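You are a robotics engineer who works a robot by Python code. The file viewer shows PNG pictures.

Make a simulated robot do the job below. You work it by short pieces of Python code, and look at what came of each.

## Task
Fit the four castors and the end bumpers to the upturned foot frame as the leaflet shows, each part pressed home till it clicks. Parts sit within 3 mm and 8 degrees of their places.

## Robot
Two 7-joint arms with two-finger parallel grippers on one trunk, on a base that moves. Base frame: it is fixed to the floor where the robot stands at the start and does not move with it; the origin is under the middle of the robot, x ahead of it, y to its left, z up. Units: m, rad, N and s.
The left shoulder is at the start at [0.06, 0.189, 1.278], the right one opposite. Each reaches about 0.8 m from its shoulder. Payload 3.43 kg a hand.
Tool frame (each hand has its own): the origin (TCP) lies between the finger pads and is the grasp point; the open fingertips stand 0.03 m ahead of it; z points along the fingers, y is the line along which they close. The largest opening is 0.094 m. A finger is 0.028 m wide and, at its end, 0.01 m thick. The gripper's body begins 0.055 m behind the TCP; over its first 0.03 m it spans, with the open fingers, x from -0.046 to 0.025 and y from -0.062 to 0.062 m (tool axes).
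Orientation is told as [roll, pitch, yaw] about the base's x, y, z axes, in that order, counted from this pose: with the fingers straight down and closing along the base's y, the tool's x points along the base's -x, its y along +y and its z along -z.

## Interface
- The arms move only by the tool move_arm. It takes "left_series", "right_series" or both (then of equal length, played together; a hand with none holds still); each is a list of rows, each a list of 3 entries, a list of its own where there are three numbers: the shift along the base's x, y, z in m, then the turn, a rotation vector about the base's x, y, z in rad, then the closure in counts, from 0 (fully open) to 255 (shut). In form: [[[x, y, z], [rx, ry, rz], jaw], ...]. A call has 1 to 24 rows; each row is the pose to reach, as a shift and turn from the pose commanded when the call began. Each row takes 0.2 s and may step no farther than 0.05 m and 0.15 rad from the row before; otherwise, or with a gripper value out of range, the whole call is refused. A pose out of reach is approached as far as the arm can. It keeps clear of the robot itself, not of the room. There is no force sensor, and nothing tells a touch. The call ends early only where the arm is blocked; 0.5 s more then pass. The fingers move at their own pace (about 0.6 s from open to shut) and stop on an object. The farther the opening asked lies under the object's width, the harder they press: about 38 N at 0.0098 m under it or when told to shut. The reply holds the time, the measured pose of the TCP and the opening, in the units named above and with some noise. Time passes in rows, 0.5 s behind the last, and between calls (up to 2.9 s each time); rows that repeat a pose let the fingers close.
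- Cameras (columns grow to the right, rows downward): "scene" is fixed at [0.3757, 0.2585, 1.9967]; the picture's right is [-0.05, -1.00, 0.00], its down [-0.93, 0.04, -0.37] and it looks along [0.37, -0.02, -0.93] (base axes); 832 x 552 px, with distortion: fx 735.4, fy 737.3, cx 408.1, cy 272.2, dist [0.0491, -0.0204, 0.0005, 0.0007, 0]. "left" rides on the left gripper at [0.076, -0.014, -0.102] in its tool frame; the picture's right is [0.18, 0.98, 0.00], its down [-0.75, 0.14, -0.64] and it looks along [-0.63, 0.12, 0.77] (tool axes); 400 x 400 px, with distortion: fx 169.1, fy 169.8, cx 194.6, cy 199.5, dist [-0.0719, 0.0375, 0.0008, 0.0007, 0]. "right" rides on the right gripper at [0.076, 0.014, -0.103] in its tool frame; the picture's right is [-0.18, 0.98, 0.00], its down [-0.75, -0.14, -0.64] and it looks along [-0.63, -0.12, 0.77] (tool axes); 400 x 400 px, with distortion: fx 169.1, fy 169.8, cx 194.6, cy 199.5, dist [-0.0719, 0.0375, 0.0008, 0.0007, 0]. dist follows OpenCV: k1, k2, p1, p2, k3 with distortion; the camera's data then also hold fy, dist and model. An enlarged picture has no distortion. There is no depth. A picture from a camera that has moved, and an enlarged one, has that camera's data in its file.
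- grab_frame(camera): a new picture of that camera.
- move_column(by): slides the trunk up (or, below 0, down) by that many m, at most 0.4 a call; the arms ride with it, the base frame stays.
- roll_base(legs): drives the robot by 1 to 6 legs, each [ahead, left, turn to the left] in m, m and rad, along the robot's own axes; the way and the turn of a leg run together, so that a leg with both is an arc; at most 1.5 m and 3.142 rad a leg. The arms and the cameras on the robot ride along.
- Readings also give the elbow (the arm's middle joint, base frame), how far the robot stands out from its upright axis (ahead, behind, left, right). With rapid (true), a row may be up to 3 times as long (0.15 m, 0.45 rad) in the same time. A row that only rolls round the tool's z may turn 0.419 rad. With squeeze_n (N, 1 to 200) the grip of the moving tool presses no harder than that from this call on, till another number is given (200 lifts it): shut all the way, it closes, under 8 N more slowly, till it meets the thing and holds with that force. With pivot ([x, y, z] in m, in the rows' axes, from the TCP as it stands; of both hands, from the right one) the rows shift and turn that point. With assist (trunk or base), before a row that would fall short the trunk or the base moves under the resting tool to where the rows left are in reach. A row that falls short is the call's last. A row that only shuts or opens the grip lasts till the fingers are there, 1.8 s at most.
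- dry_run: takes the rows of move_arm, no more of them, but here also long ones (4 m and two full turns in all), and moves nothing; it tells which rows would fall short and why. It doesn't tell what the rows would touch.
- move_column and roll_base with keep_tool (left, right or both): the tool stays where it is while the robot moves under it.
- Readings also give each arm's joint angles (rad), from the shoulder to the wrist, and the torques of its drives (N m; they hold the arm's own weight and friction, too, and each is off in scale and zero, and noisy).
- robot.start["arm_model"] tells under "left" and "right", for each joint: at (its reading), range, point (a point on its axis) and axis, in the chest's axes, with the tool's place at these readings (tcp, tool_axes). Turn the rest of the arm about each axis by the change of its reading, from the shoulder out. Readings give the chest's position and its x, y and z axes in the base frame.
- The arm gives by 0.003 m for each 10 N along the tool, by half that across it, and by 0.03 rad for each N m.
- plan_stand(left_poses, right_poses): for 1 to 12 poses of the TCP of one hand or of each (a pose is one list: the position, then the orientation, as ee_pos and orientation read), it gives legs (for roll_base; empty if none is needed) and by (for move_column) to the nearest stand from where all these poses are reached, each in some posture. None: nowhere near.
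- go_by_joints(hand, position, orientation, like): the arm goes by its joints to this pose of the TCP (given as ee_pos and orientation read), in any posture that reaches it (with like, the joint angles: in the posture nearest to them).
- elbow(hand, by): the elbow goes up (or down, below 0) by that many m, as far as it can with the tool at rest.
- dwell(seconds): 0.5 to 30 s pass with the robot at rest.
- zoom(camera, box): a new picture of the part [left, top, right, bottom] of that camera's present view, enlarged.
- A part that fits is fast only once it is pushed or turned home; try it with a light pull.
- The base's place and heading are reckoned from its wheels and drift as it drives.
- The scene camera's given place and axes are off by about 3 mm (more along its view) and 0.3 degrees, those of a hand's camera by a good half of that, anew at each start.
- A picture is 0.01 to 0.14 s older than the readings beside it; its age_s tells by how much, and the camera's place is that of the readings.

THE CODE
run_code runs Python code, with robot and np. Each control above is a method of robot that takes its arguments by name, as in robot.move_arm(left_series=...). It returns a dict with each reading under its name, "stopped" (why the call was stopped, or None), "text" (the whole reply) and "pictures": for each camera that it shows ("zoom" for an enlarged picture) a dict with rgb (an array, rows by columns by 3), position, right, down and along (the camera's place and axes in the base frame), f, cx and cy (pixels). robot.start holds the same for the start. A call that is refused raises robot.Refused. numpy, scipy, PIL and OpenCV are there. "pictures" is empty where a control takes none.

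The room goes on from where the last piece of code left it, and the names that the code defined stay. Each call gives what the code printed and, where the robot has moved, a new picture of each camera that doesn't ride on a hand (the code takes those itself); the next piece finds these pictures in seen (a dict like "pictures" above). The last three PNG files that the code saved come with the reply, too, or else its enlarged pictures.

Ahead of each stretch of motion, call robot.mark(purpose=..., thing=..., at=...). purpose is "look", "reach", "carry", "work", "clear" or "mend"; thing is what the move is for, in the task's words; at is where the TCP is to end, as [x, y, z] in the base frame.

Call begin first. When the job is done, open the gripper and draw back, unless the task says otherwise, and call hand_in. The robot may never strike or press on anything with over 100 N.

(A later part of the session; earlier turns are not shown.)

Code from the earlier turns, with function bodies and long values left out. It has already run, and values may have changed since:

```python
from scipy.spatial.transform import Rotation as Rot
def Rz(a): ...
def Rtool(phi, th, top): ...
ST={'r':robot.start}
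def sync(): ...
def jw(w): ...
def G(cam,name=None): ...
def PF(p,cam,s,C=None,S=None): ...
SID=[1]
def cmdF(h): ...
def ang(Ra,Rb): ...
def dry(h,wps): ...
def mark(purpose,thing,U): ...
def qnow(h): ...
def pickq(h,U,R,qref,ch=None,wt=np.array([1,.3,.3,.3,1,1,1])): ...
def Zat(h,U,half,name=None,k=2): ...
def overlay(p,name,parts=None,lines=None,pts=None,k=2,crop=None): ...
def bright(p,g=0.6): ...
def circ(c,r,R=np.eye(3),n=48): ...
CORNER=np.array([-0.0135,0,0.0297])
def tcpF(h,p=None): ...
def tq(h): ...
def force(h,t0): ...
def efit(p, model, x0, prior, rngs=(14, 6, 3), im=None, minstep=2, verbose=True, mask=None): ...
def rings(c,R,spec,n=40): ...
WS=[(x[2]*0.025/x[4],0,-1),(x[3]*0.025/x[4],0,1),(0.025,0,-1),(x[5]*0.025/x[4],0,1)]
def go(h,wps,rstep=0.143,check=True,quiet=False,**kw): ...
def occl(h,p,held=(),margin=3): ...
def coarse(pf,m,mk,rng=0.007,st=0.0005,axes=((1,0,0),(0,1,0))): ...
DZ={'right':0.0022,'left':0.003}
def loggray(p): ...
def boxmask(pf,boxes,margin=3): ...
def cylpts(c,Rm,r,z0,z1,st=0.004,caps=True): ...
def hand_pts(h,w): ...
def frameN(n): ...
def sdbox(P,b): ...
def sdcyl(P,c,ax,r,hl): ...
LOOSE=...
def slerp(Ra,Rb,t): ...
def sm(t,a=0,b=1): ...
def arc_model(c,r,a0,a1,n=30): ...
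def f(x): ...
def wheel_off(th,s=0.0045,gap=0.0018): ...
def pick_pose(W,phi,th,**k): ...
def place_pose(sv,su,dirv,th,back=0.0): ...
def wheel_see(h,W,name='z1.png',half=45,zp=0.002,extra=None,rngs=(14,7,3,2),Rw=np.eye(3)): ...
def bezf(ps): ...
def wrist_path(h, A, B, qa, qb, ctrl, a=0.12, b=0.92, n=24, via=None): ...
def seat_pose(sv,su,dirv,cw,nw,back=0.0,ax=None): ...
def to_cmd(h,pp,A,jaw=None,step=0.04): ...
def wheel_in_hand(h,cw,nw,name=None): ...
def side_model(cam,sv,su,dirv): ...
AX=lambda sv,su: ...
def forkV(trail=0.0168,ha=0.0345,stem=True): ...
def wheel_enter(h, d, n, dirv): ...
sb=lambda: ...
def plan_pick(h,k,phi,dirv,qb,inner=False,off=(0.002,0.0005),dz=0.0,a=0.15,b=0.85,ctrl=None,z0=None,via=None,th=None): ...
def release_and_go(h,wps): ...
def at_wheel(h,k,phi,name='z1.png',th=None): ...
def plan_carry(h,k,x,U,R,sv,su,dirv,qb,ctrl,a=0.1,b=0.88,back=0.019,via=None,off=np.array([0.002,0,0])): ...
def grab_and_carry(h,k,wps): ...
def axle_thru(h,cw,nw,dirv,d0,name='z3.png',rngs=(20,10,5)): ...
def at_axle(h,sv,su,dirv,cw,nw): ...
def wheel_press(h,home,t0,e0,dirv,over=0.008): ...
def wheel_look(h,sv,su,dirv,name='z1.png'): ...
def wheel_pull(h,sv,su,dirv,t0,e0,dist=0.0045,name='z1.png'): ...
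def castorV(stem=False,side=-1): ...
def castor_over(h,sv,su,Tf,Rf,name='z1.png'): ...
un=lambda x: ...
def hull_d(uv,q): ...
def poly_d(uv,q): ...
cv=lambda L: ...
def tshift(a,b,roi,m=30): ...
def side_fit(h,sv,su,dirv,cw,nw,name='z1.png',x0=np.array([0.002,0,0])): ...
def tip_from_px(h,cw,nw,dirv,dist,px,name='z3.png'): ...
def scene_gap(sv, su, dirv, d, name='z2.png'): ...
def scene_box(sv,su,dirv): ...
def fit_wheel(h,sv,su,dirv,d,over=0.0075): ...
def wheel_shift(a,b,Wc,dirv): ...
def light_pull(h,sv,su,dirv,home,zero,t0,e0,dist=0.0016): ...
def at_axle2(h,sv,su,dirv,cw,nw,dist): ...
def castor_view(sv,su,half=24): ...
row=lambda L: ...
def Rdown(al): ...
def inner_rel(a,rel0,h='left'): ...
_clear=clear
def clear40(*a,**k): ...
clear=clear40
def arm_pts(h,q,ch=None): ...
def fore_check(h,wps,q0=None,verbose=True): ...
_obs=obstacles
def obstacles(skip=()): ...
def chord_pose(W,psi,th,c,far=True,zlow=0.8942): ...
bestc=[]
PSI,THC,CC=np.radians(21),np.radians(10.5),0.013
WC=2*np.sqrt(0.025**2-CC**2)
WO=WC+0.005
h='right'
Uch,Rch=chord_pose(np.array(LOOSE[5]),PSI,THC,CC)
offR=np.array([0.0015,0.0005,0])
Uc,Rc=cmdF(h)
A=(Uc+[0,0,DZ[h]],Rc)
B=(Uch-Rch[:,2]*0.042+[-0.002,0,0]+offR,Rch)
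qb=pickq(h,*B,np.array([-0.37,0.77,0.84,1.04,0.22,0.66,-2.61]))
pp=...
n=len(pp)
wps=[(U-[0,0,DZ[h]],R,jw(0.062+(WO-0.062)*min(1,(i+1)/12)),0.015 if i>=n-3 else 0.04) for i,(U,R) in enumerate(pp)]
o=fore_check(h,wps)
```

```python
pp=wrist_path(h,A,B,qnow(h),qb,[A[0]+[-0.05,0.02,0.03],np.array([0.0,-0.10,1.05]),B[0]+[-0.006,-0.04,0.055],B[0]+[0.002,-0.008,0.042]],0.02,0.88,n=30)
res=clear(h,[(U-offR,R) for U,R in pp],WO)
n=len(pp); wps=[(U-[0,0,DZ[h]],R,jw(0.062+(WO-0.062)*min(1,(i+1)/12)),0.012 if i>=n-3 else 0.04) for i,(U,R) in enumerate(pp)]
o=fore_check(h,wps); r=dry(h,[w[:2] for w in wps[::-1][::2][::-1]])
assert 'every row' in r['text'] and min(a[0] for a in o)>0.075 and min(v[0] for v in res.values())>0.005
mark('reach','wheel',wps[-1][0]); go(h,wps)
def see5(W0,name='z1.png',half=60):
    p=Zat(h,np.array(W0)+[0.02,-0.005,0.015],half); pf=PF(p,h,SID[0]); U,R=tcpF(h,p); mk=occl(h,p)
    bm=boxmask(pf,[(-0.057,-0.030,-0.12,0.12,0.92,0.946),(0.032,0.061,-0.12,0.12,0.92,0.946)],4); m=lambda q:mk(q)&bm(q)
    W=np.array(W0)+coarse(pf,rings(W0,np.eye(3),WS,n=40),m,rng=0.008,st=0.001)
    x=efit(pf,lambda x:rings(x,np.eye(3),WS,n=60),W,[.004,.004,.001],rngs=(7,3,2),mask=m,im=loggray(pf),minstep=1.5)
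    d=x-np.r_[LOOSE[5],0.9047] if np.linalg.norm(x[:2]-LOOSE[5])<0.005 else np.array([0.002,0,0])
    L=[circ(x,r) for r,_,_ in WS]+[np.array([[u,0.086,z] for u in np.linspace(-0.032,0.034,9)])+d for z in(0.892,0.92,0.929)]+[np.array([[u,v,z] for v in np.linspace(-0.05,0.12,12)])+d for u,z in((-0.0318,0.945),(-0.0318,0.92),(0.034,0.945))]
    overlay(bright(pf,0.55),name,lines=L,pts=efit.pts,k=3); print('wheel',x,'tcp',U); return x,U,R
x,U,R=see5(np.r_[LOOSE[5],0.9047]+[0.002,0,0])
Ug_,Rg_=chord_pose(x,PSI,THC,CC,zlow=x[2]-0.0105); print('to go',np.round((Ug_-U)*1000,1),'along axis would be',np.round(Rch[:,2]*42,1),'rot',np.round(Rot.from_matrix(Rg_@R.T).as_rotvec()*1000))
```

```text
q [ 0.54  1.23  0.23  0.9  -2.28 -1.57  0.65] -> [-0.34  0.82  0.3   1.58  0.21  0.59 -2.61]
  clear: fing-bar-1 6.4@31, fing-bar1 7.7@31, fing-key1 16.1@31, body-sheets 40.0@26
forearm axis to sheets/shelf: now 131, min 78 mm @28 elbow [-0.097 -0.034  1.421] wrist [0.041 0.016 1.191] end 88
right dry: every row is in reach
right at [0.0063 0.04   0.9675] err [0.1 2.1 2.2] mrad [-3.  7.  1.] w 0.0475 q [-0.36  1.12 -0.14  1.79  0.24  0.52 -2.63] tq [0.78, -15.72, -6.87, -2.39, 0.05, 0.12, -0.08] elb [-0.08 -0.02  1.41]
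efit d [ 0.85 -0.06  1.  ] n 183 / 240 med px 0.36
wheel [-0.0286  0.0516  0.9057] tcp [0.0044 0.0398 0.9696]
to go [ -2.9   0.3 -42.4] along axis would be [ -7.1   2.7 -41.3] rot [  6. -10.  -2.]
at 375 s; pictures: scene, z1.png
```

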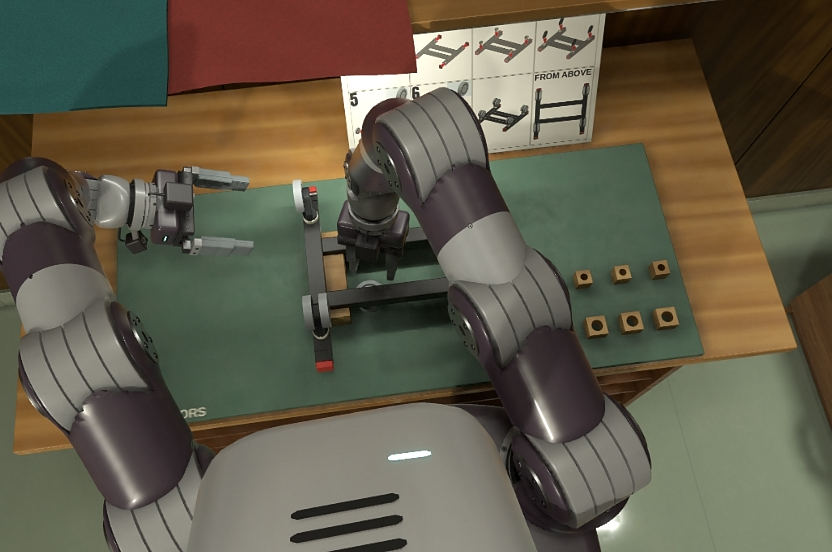

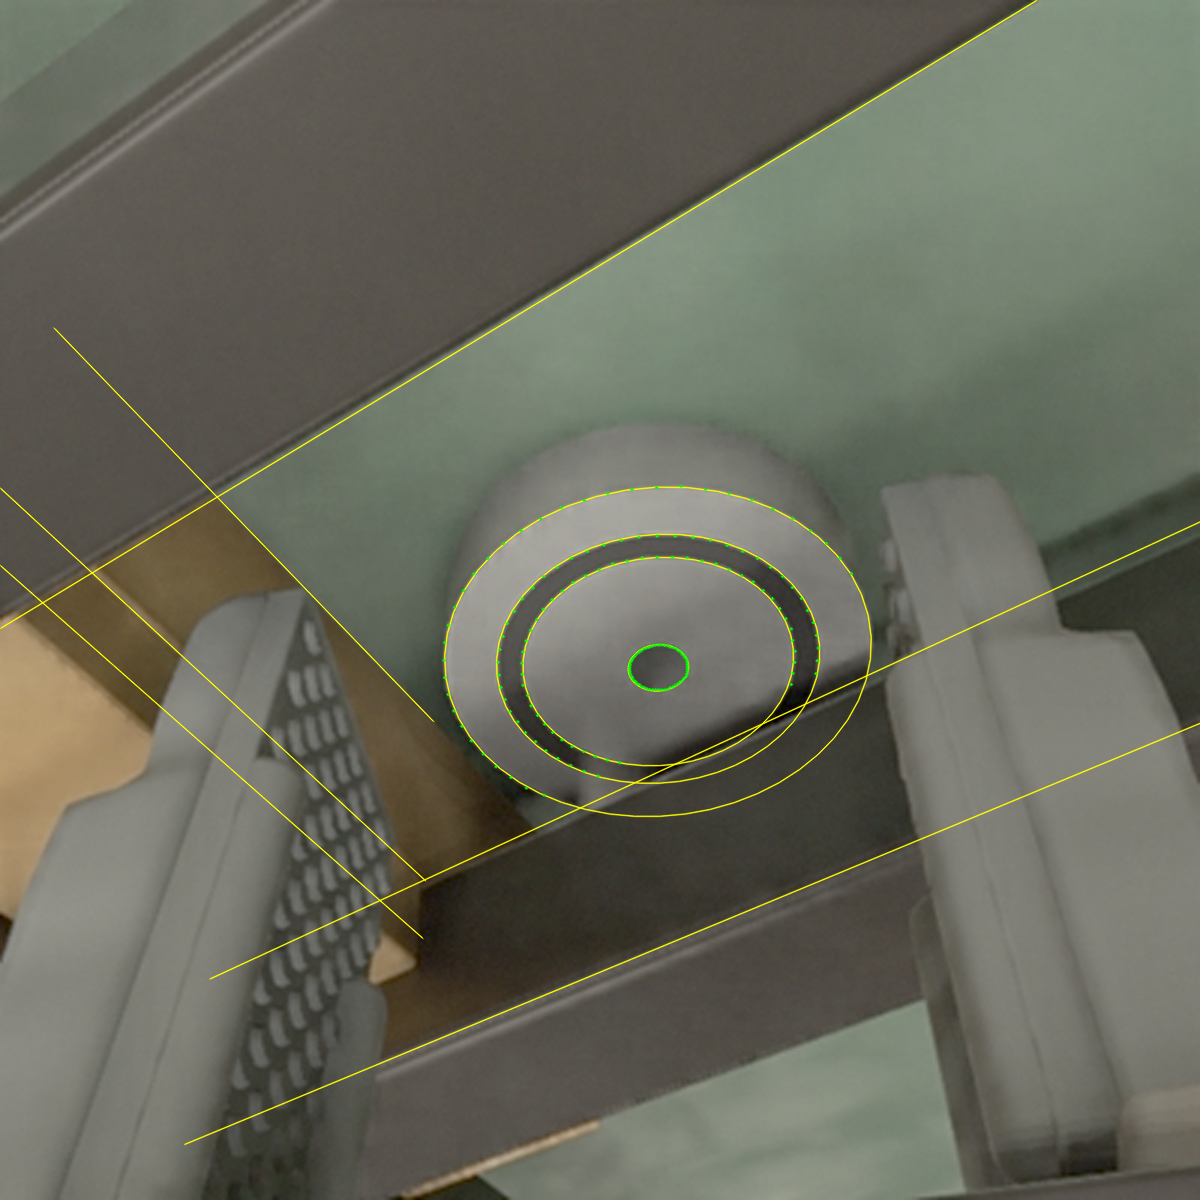

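```python
Uc,Rc=cmdF(h); T1=Uc+(Ug_-U); R1=Rg_@R.T@Rc; t0=tq(h)
mark('reach','wheel',T1); go(h,[(T1-Rch[:,2]*0.02,R1,None,0.012),(T1-Rch[:,2]*0.006,R1,None,0.008),(T1,R1,None,0.004)]); force(h,t0)
x,U,R=see5(x)
Ug_,Rg_=chord_pose(x,PSI,THC,CC,zlow=x[2]-0.0105); print('to go',np.round((Ug_-U)*1000,1),'in hand-azimuth axes',np.round(Rz(-PSI).T@(Ug_-U)*1000,1),'rot',np.round(Rot.from_matrix(Rg_@R.T).as_rotvec()*1000))
```

```text
right at [0.004  0.0373 0.925 ] err [ 0.7 -0.9  2.1] mrad [-4.  7.  6.] w 0.0475 q [-0.36  1.22 -0.11  1.73  0.29  0.45 -2.68] tq [0.44, -15.77, -6.93, -2.2, 0.02, 0.16, -0.05] elb [-0.07 -0.02  1.38]
force by hand ~ [-0.4  0.4  0.2]
efit d [-0.64 -0.15 -0.35] n 197 / 240 med px 0.33
wheel [-0.0283  0.0515  0.9054] tcp [0.0027 0.0381 0.927 ]
to go [-0.9  1.8 -0.1] in hand-azimuth axes [-1.5  1.4 -0.1] rot [-2. -1.  0.]
at 377 s; pictures: scene, z1.png
```

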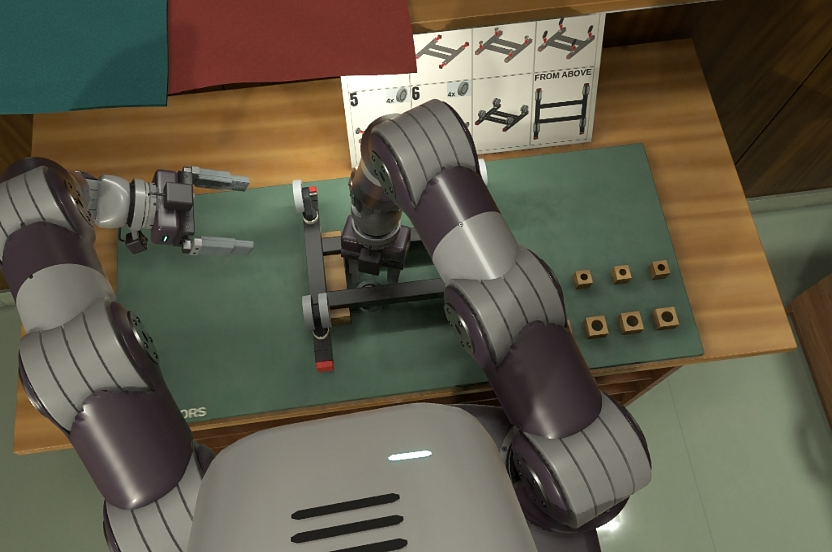

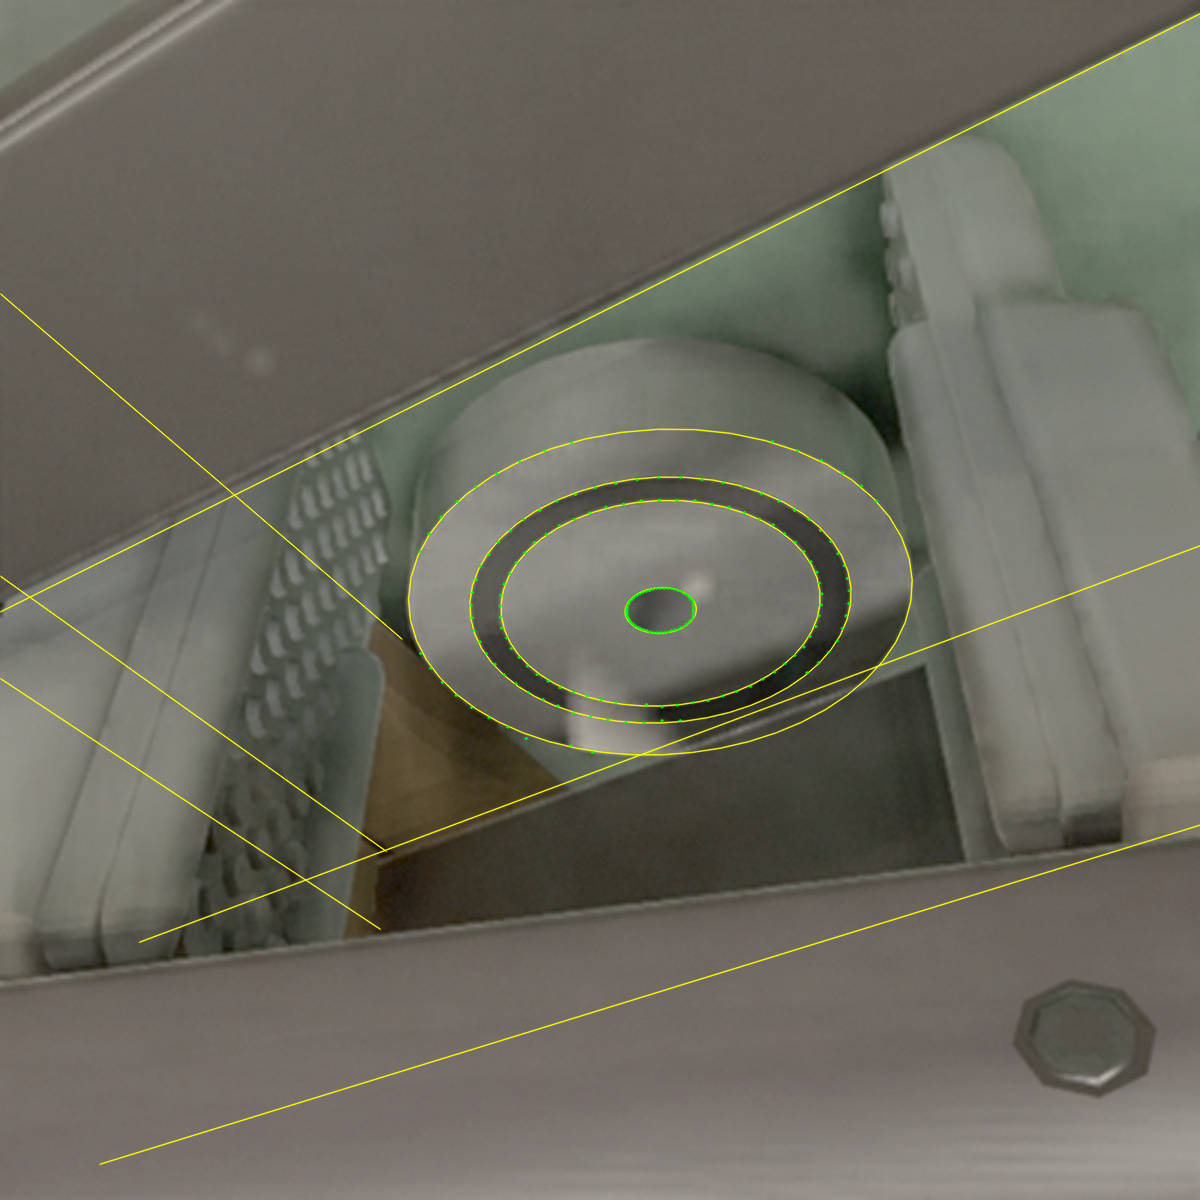

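```python
Uc,Rc=cmdF(h); T1=Uc+Rz(-PSI)@np.array([-0.0022,0.0009,-0.0003]); t0=tq(h)
mark('reach','wheel',T1); go(h,[(T1,None,None,0.003)],quiet=True); go(h,[(None,None,jw(0.0395))]); force(h,t0)
x2,U,R=see5(x)
Ug_,Rg_=chord_pose(x2,PSI,THC,0.0,zlow=x2[2]-0.0105); print('wheel moved',np.round((x2-x)*1000,1),'edge to centre in hand-azimuth axes',np.round(Rz(-PSI).T@(Ug_-U)*1000,1))
```

```text
right at [0.0009 0.0393 0.9247] err [-0.7 -0.5  2.1] mrad [-4. -2.  2.] w 0.0398 q [-0.37  1.21 -0.1   1.74  0.29  0.43 -2.68] tq [0.42, -14.76, -7.06, -2.52, -0.11, 0.25, 0.02] elb [-0.07 -0.02  1.38]
force by hand ~ [ 0.2  0.  -0.9]
efit d [-0.95  0.72 -0.72] n 176 / 240 med px 0.34
wheel [-0.0302  0.0522  0.9046] tcp [0.0004 0.0408 0.9257]
wheel moved [-1.9  0.7 -0.7] edge to centre in hand-azimuth axes [-13.5  -0.3   0.5]
at 378 s; pictures: scene, z1.png
```

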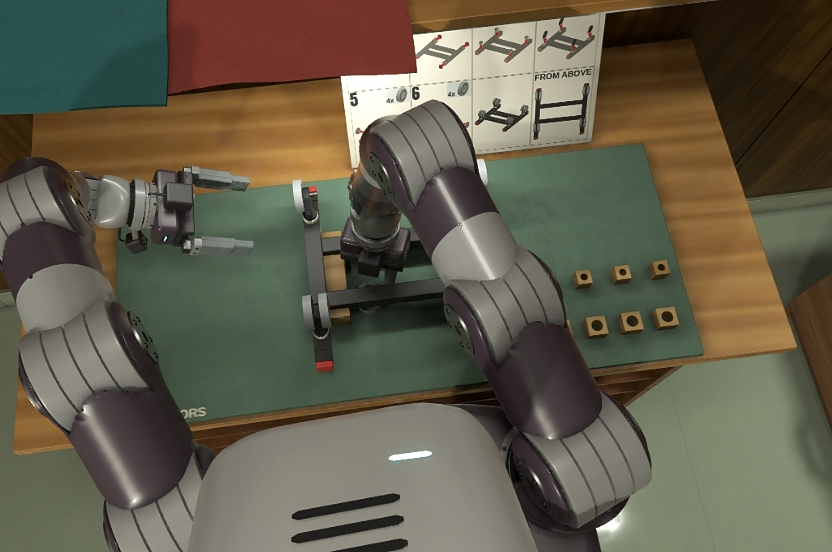

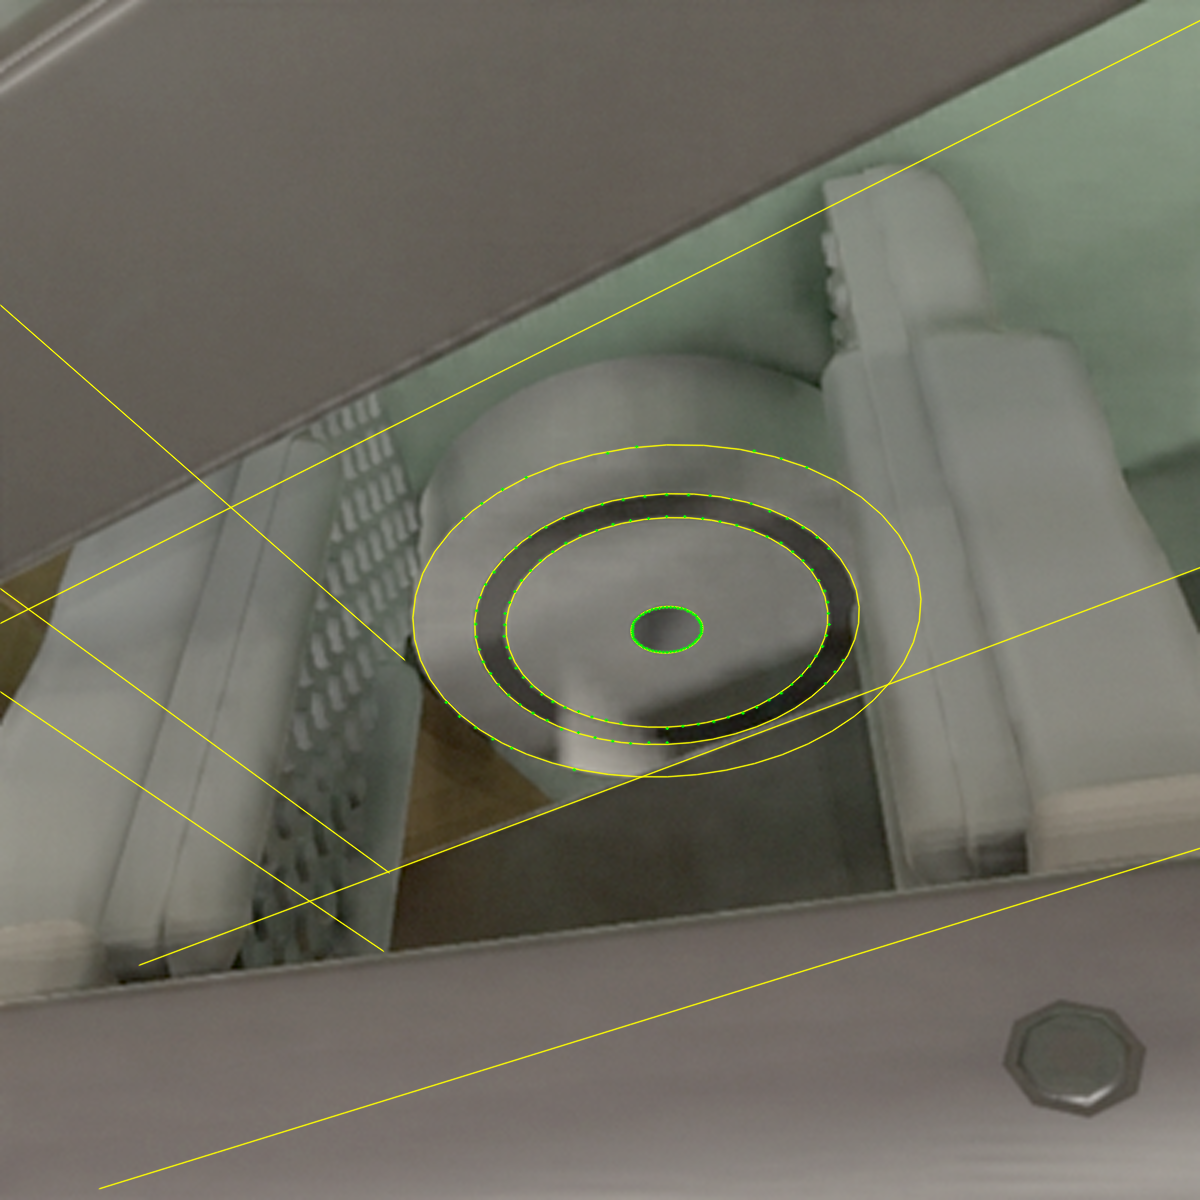

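```python
Uc,Rc=cmdF(h); T2=Uc+np.array([0.003,-0.0025,0.0002])
mark('carry','wheel',T2); go(h,[(T2,None,None,0.002)])
x3,U,R=see5(x2+[0.0015,-0.001,0])
Ug_,Rg_=chord_pose(x3,PSI,THC,0.0,zlow=x3[2]-0.0105); print('wheel moved',np.round((x3-x2)*1000,1),'edge to centre in hand-azimuth axes',np.round(Rz(-PSI).T@(Ug_-U)*1000,1))
```

```text
right at [0.0043 0.0383 0.9242] err [-0.3  1.   1.4] mrad [-5. -1.  2.] w 0.0398 q [-0.36  1.21 -0.1   1.74  0.28  0.44 -2.68] tq [0.56, -15.93, -6.85, -2.14, 0.04, 0.09, -0.06] elb [-0.07 -0.02  1.38]
efit d [-0.89 -0.17 -0.44] n 181 / 240 med px 0.36
wheel [-0.0306  0.05    0.9042] tcp [0.0033 0.0362 0.9257]
wheel moved [-0.4 -2.2 -0.4] edge to centre in hand-azimuth axes [-17.4   0.8   0. ]
at 379 s; pictures: scene, z1.png
```

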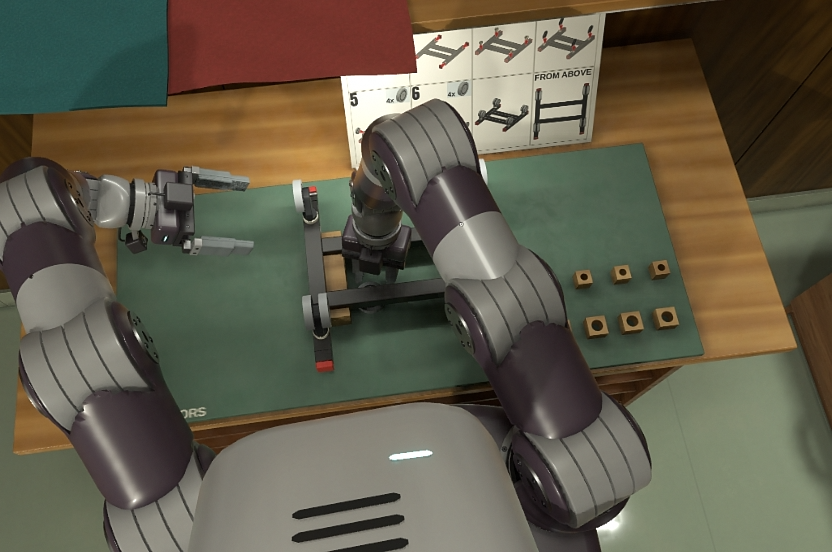

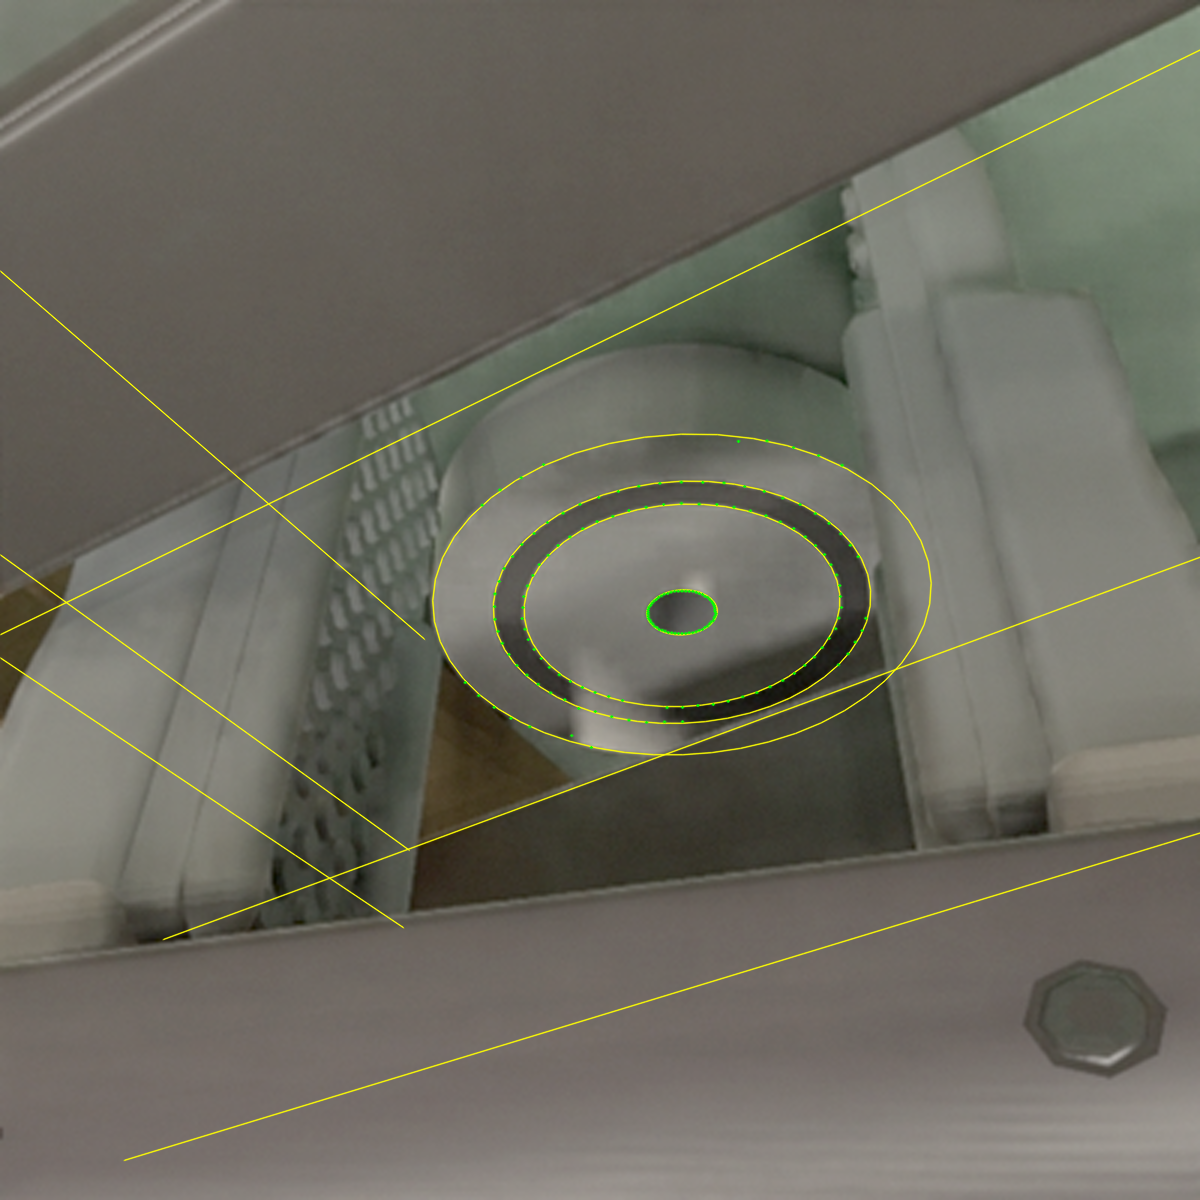

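```python
def seg(a,b,o,pol,n=25):
    P=np.linspace(a,b,n); T=np.tile((np.array(b)-a)/np.linalg.norm(np.array(b)-a),(n,1)); return P,T,np.tile(o,(n,1)),np.full(n,pol)
def see5b(rel,name='z1.png',half=62,dvb=0.035,dub=-0.001):
    g=G(h); U,R=tcpF(h,g); W0=U+rel
    p=Zat(h,W0+[0.02,-0.002,0.015],half); pf=PF(p,h,SID[0]); U,R=tcpF(h,p); W0=U+rel; mk=occl(h,p)
    bm=boxmask(pf,[(W0[0]+dub-0.025,W0[0]+dub+0.002,-0.12,0.12,0.92,0.946),(W0[0]+dub+0.066,W0[0]+dub+0.092,-0.12,0.12,0.92,0.946)],4); m=lambda q:mk(q)&bm(q)
    W=W0+coarse(pf,rings(W0,np.eye(3),WS,n=40),m,rng=0.007,st=0.001)
    x=efit(pf,lambda x:rings(x,np.eye(3),WS,n=60),W,[.004,.004,.001],rngs=(7,3,2),mask=m,im=loggray(pf),minstep=1.5); pts=[efit.pts]
    fb=lambda y:seg(x+[dub+y[0],-0.035,0.0153],x+[dub+y[0],0.025,0.0153],[1.,0,0],1,40)
    try: yb=dub+efit(pf,fb,[0.],[.003],rngs=(12,5),mask=mk,im=loggray(pf),minstep=1.0)[0]; pts.append(efit.pts)
    except Exception as ex: yb=dub
    L=[circ(x,r) for r,_,_ in WS]+[np.array([x+[u,dvb,z] for u in np.linspace(-0.04,0.06,9)]) for z in(-0.012,0.0153)]+[np.array([x+[u,v,z] for v in np.linspace(-0.1,0.06,12)]) for u,z in((yb,0.0153),(yb+0.068,0.0403))]
    overlay(bright(pf,0.5),name,lines=L,pts=np.vstack(pts),k=3)
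    w=ST['r'][h+'_gripper_width']; sy=np.sign(R[1,1]); cp=U+R@[-0.014,sy*w/2,0.03]; cm=U+R@[-0.014,-sy*w/2,0.03]; lo=U+R@[0.014,0,0.03]
    print('wheel',x,'bar du %.1f'%(yb*1000),'| corners from wheel centre: +v',np.round((cp-x)*1000,1),'-v',np.round((cm-x)*1000,1),'low corner under the top %.1f'%((x[2]-lo[2])*1000))
    return x,U,R,yb
x,U,R,yb=see5b(x3-U)
```

```text
efit d [ 0.06 -0.07  0.07] n 180 / 240 med px 0.30
efit d [-0.43] n 24 / 40 med px 0.23
wheel [-0.0306  0.05    0.9043] bar du -1.4 | corners from wheel centre: +v [23.2 11.7 -5.6] -v [  9.  -25.5  -5.7] low corner under the top 10.5
at 379 s; pictures: z1.png
```

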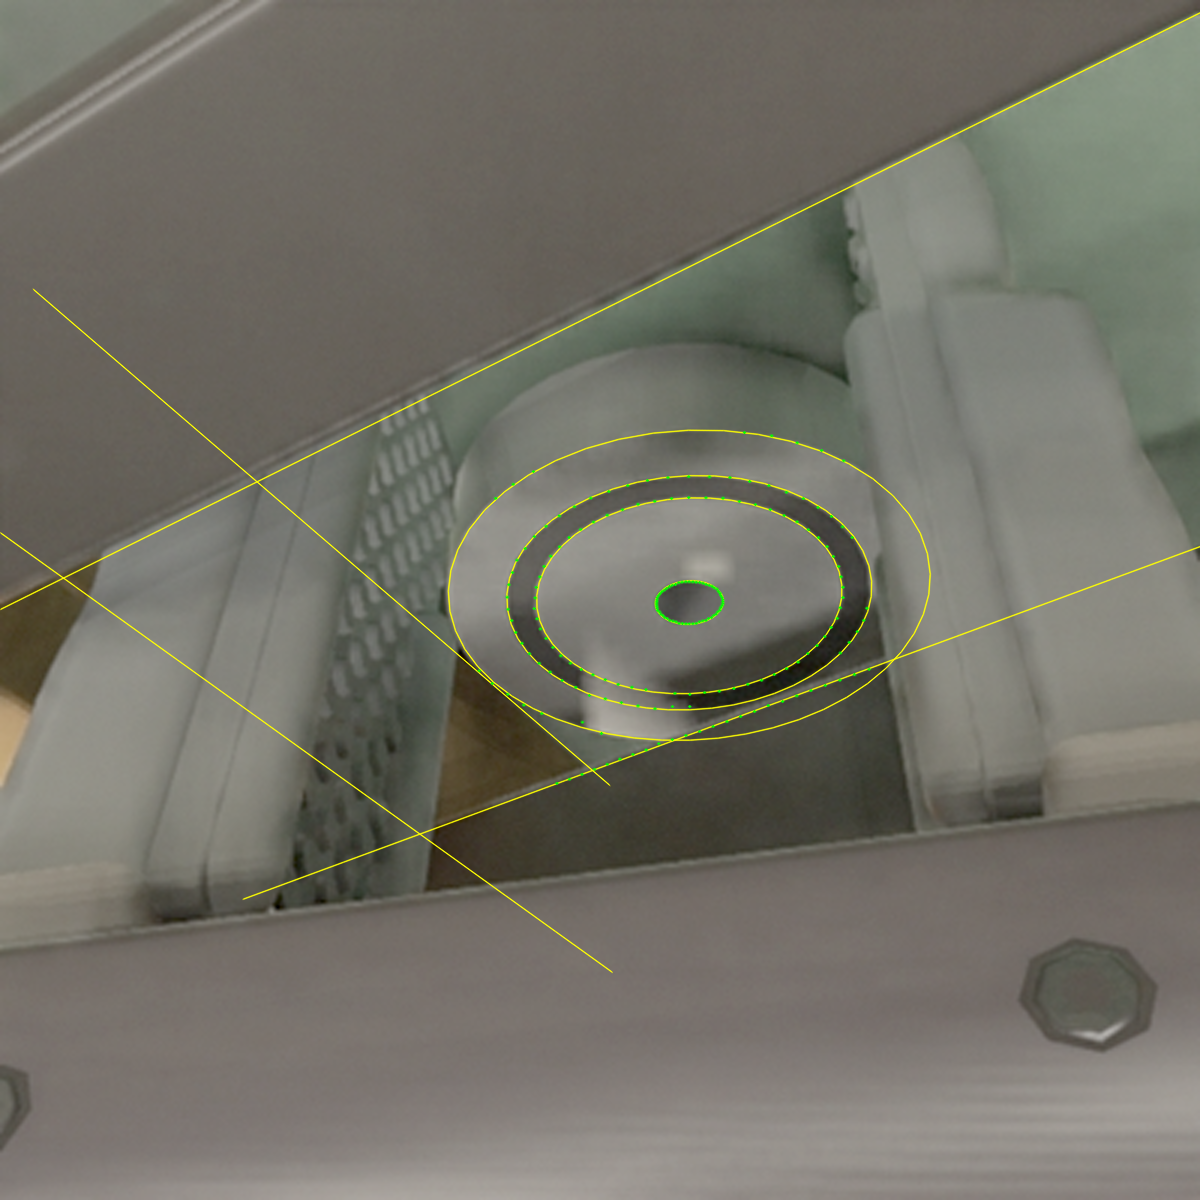

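```python
def corner_pose(x,du,dv,psi,w,th=THC,low=0.0108):
    R=Rtool(-np.radians(psi),-th,True); sy=np.sign(R[1,1]); U=x+[du/1000,dv/1000,0]-R@[-0.014,sy*w/2,0.03]; U[2]=x[2]-low-(R@[0.014,0,0.03])[2]; return U,R
def rel_cmd(U,R,poses):
    Uc,Rc=cmdF(h); dR=R.T@Rc; return [(Uc+(p[0]-U),p[1]@dR)+tuple(p[2:]) for p in poses]
W1_=0.058
P=[corner_pose(x,21.5,16,15,0.049)+(jw(0.049),0.005),corner_pose(x,18.7,18.6,8,W1_)+(jw(W1_),0.005),corner_pose(x,18.2,9.6,8,W1_)+(jw(W1_),0.004)]
wp=rel_cmd(U,R,P); print(np.round([w[0] for w in wp],4)); t0=tq(h)
mark('work','wheel',wp[-1][0]); go(h,wp); force(h,t0)
xo=x.copy(); x,U,R,yb=see5b(xo+[-0.0025,-0.004,0]-P[-1][0],dvb=0.039,dub=0.001)
```

```text
[[0.0045 0.0384 0.9227]
 [0.0045 0.0383 0.9227]
 [0.004  0.0293 0.9227]]
right at [0.0026 0.0294 0.9245] err [-1.3  0.1  1.9] mrad [ 1.  7. -2.] w 0.0578 q [-0.35  1.22 -0.1   1.71  0.21  0.48 -2.83] tq [0.71, -15.3, -7.24, -2.51, -0.07, 0.27, -0.04] elb [-0.07 -0.02  1.37]
force by hand ~ [ 0.1 -0.4  0.5]
efit d [-0.25 -0.04 -0.14] n 180 / 240 med px 0.35
efit d [0.64] n 39 / 40 med px 0.18
wheel [-0.0328  0.0464  0.905 ] bar du 1.6 | corners from wheel centre: +v [20.7 12.7 -5.3] -v [ 12.6 -44.5  -5.4] low corner under the top 10.7
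at 380 s; pictures: scene, z1.png
```

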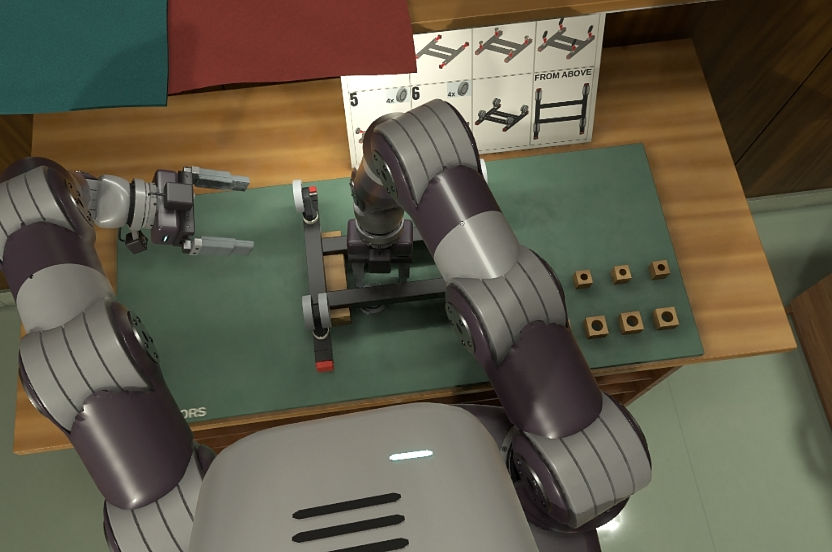

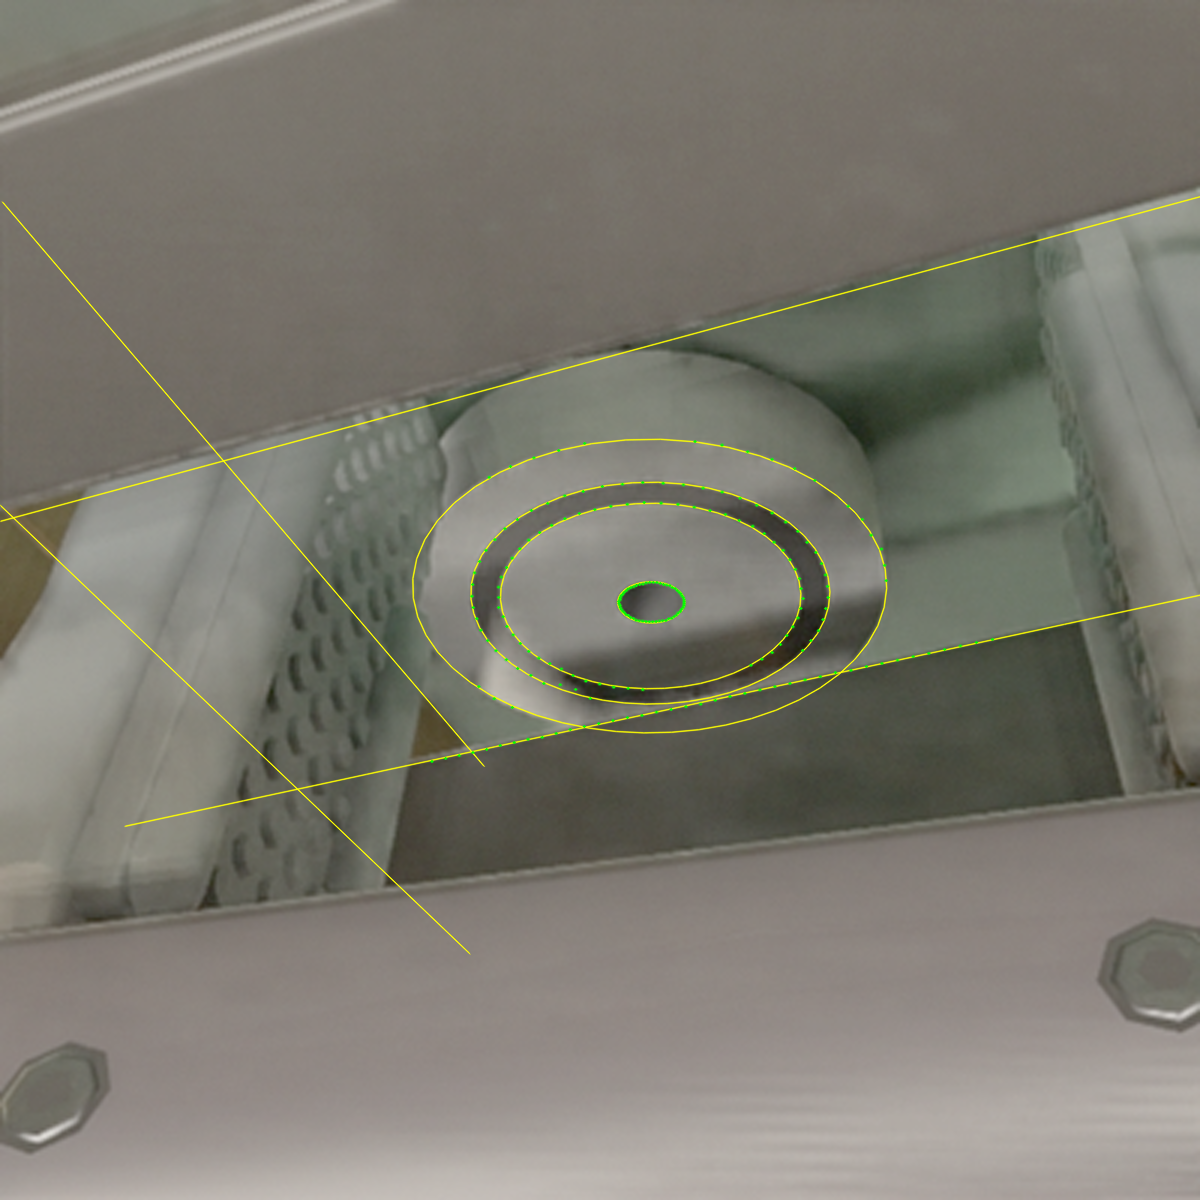

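```python
P=[corner_pose(x,19.5,21.3,5,W1_)+(None,0.006),corner_pose(x,13.4,22.6,3,W1_)+(None,0.004),corner_pose(x,13.0,14.2,3,W1_)+(None,0.004)]
wp=rel_cmd(U,R,P); t0=tq(h); r=dry(h,[w[:2] for w in wp]); assert 'every row' in r['text']
mark('work','wheel',wp[-1][0]); go(h,wp); force(h,t0)
xo=x.copy(); x,U,R,yb=see5b(xo+[-0.0022,-0.0048,0]-P[-1][0],dvb=0.044,dub=0.004)
```

```text
right dry: every row is in reach
right at [-0.002   0.0322  0.9241] err [-0.7 -0.   1.6] mrad [-3.  6. -3.] w 0.0578 q [-0.38  1.21 -0.09  1.73  0.17  0.46 -2.86] tq [0.27, -14.82, -6.76, -2.21, -0.11, 0.23, 0.01] elb [-0.07 -0.01  1.38]
force by hand ~ [-0.4  0.6 -1.6]
efit d [ 0.32 -0.07  0.23] n 143 / 240 med px 0.32
efit d [0.48] n 38 / 40 med px 0.13
wheel [-0.0362  0.0428  0.9053] bar du 4.5 | corners from wheel centre: +v [16.1 17.9 -6.1] -v [ 12.9 -39.8  -5.9] low corner under the top 11.0
at 382 s; pictures: scene, z1.png
```

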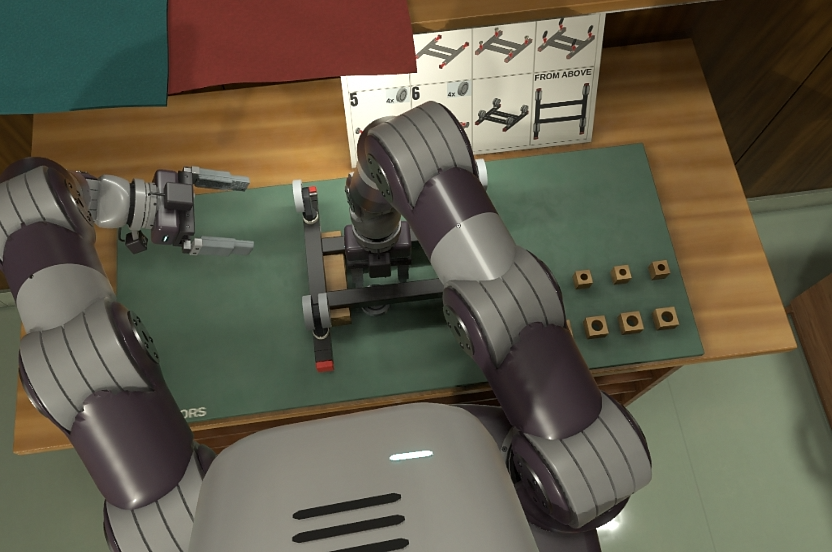

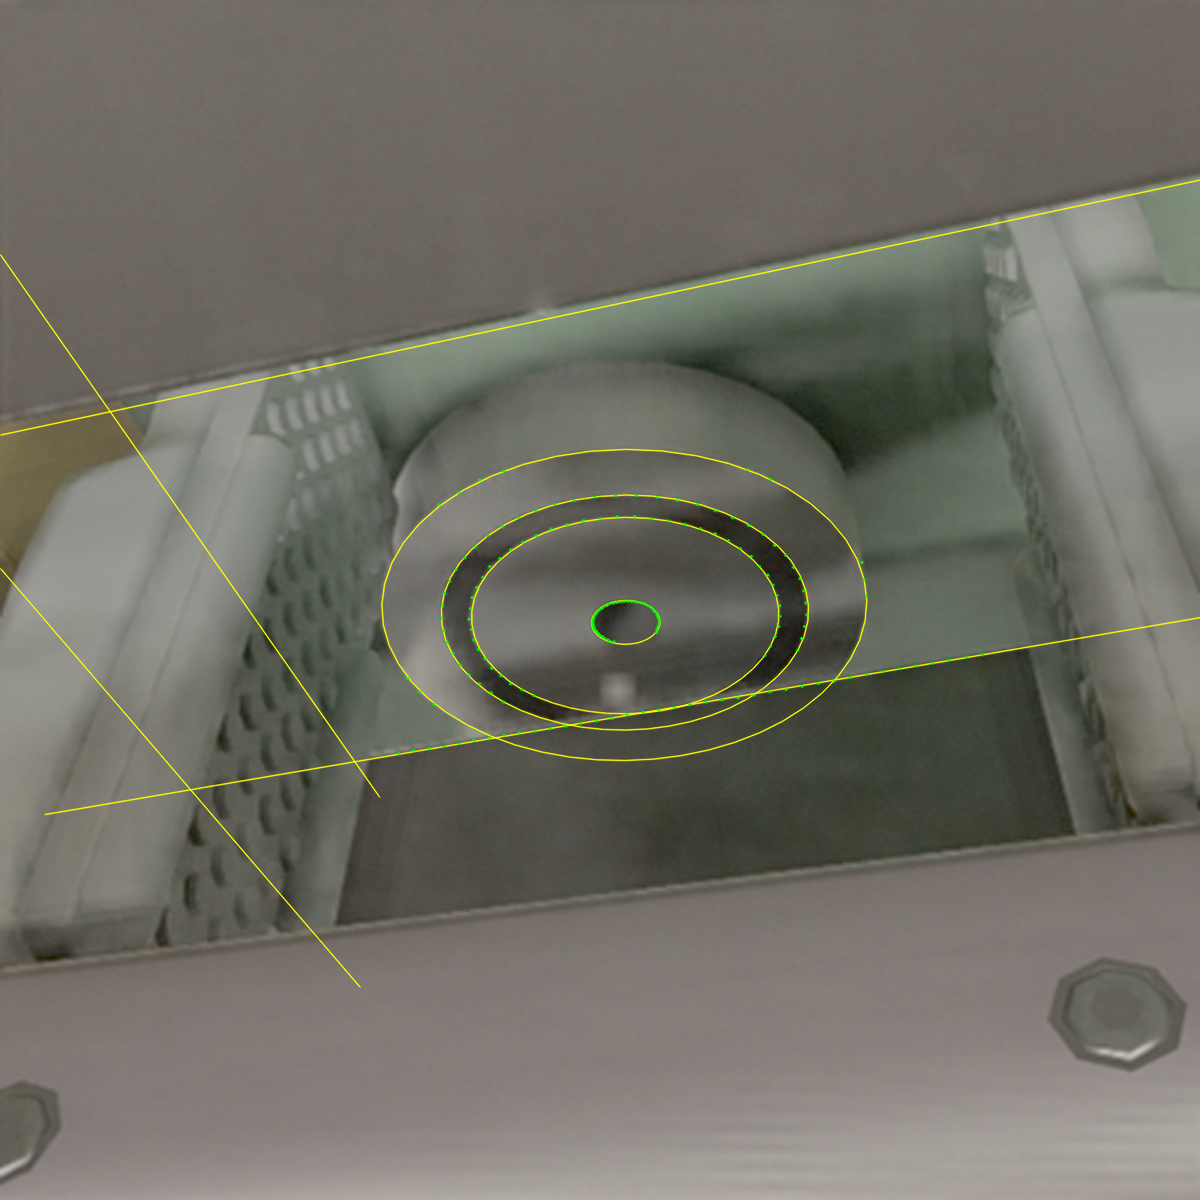

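```python
W2_=0.054; TH2=np.radians(14)
P=[corner_pose(x,15.0,25.0,2,W1_,np.radians(12))+(jw(W1_),0.005),corner_pose(x,8.0,26.3,1.5,W2_,TH2,0.011)+(jw(W2_),0.005),corner_pose(x,2.4,26.3,1.5,W2_,TH2,0.011)+(jw(W2_),0.003)]
wp=rel_cmd(U,R,P); t0=tq(h); r=dry(h,[w[:2] for w in wp]); assert 'every row' in r['text']
mark('reach','wheel',wp[-1][0]); go(h,wp); force(h,t0)
xo=x.copy(); x,U,R,yb=see5b(xo-P[-1][0],dvb=0.043,dub=0.0045)
```

```text
right dry: every row is in reach
right at [-0.0141  0.0437  0.9245] err [-1.8  0.8  1.5] mrad [1. 1. 1.] w 0.0539 q [-0.4   1.22 -0.09  1.7   0.21  0.54 -2.91] tq [0.02, -15.64, -6.71, -1.88, 0.06, 0.41, -0.01] elb [-0.08 -0.    1.37]
force by hand ~ [-1.   0.6  1.8]
efit d [ 0.03 -0.22 -0.18] n 155 / 240 med px 0.38
efit d [-0.08] n 32 / 40 med px 0.16
wheel [-0.0355  0.0443  0.905 ] bar du 4.4 | corners from wheel centre: +v [ 3.3 26.6 -3.9] -v [  2.  -27.3  -4.2] low corner under the top 10.8
at 383 s; pictures: scene, z1.png
```

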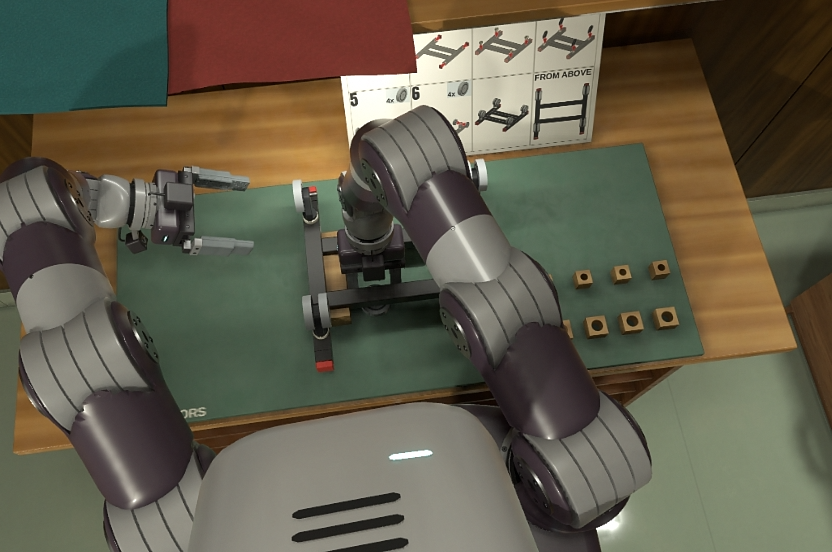

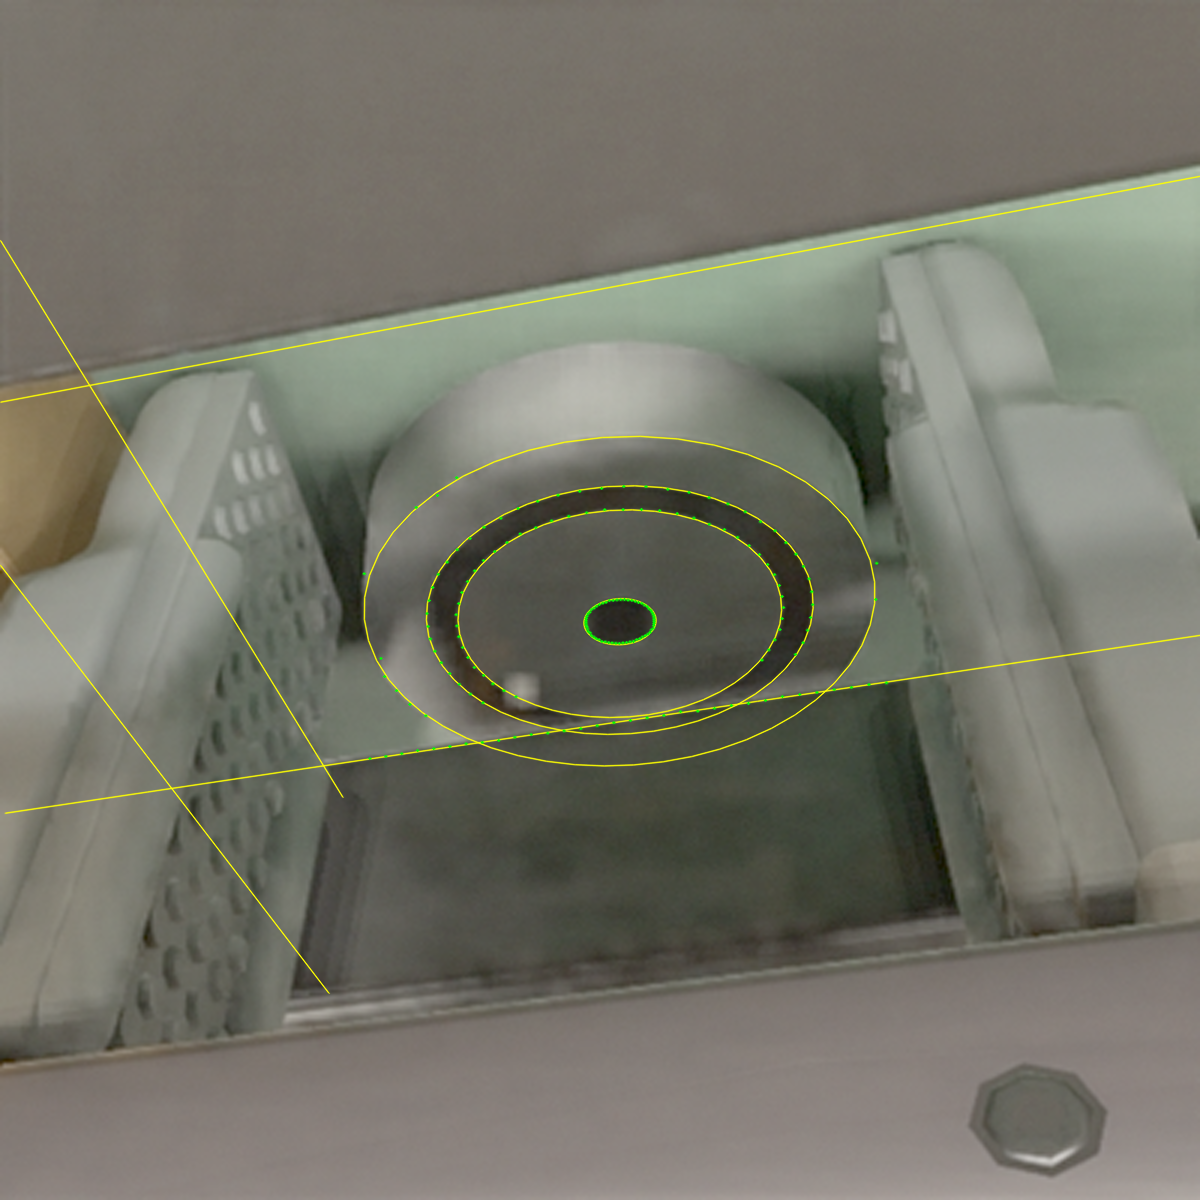

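```python
Uc,Rc=cmdF(h); T1=Uc+[-0.0018,0.0002,-0.0003]; t0=tq(h)
mark('reach','wheel',T1); go(h,[(T1,None,None,0.003)],quiet=True); go(h,[(None,None,jw(0.0455))]); force(h,t0)
x,U,R,yb=see5b(x-U+[0.0018,0,0],dvb=0.043,dub=0.0045)
```

```text
right at [-0.0146  0.0436  0.9244] err [-0.5  0.4  1.7] mrad [ 2. -2.  6.] w 0.0475 q [-0.4   1.22 -0.09  1.7   0.21  0.53 -2.91] tq [-0.49, -15.03, -5.93, -0.76, 0.34, 0.86, 0.05] elb [-0.08 -0.01  1.37]
force by hand ~ [-2.7  0.8  0.1]
efit d [ 0.46 -0.51  0.37] n 148 / 240 med px 0.35
efit d [0.32] n 28 / 40 med px 0.28
wheel [-0.0366  0.0433  0.9037] bar du 4.8 | corners from wheel centre: +v [ 3.  23.8 -4.3] -v [  2.1 -23.7  -4.7] low corner under the top 11.2
at 384 s; pictures: scene, z1.png
```

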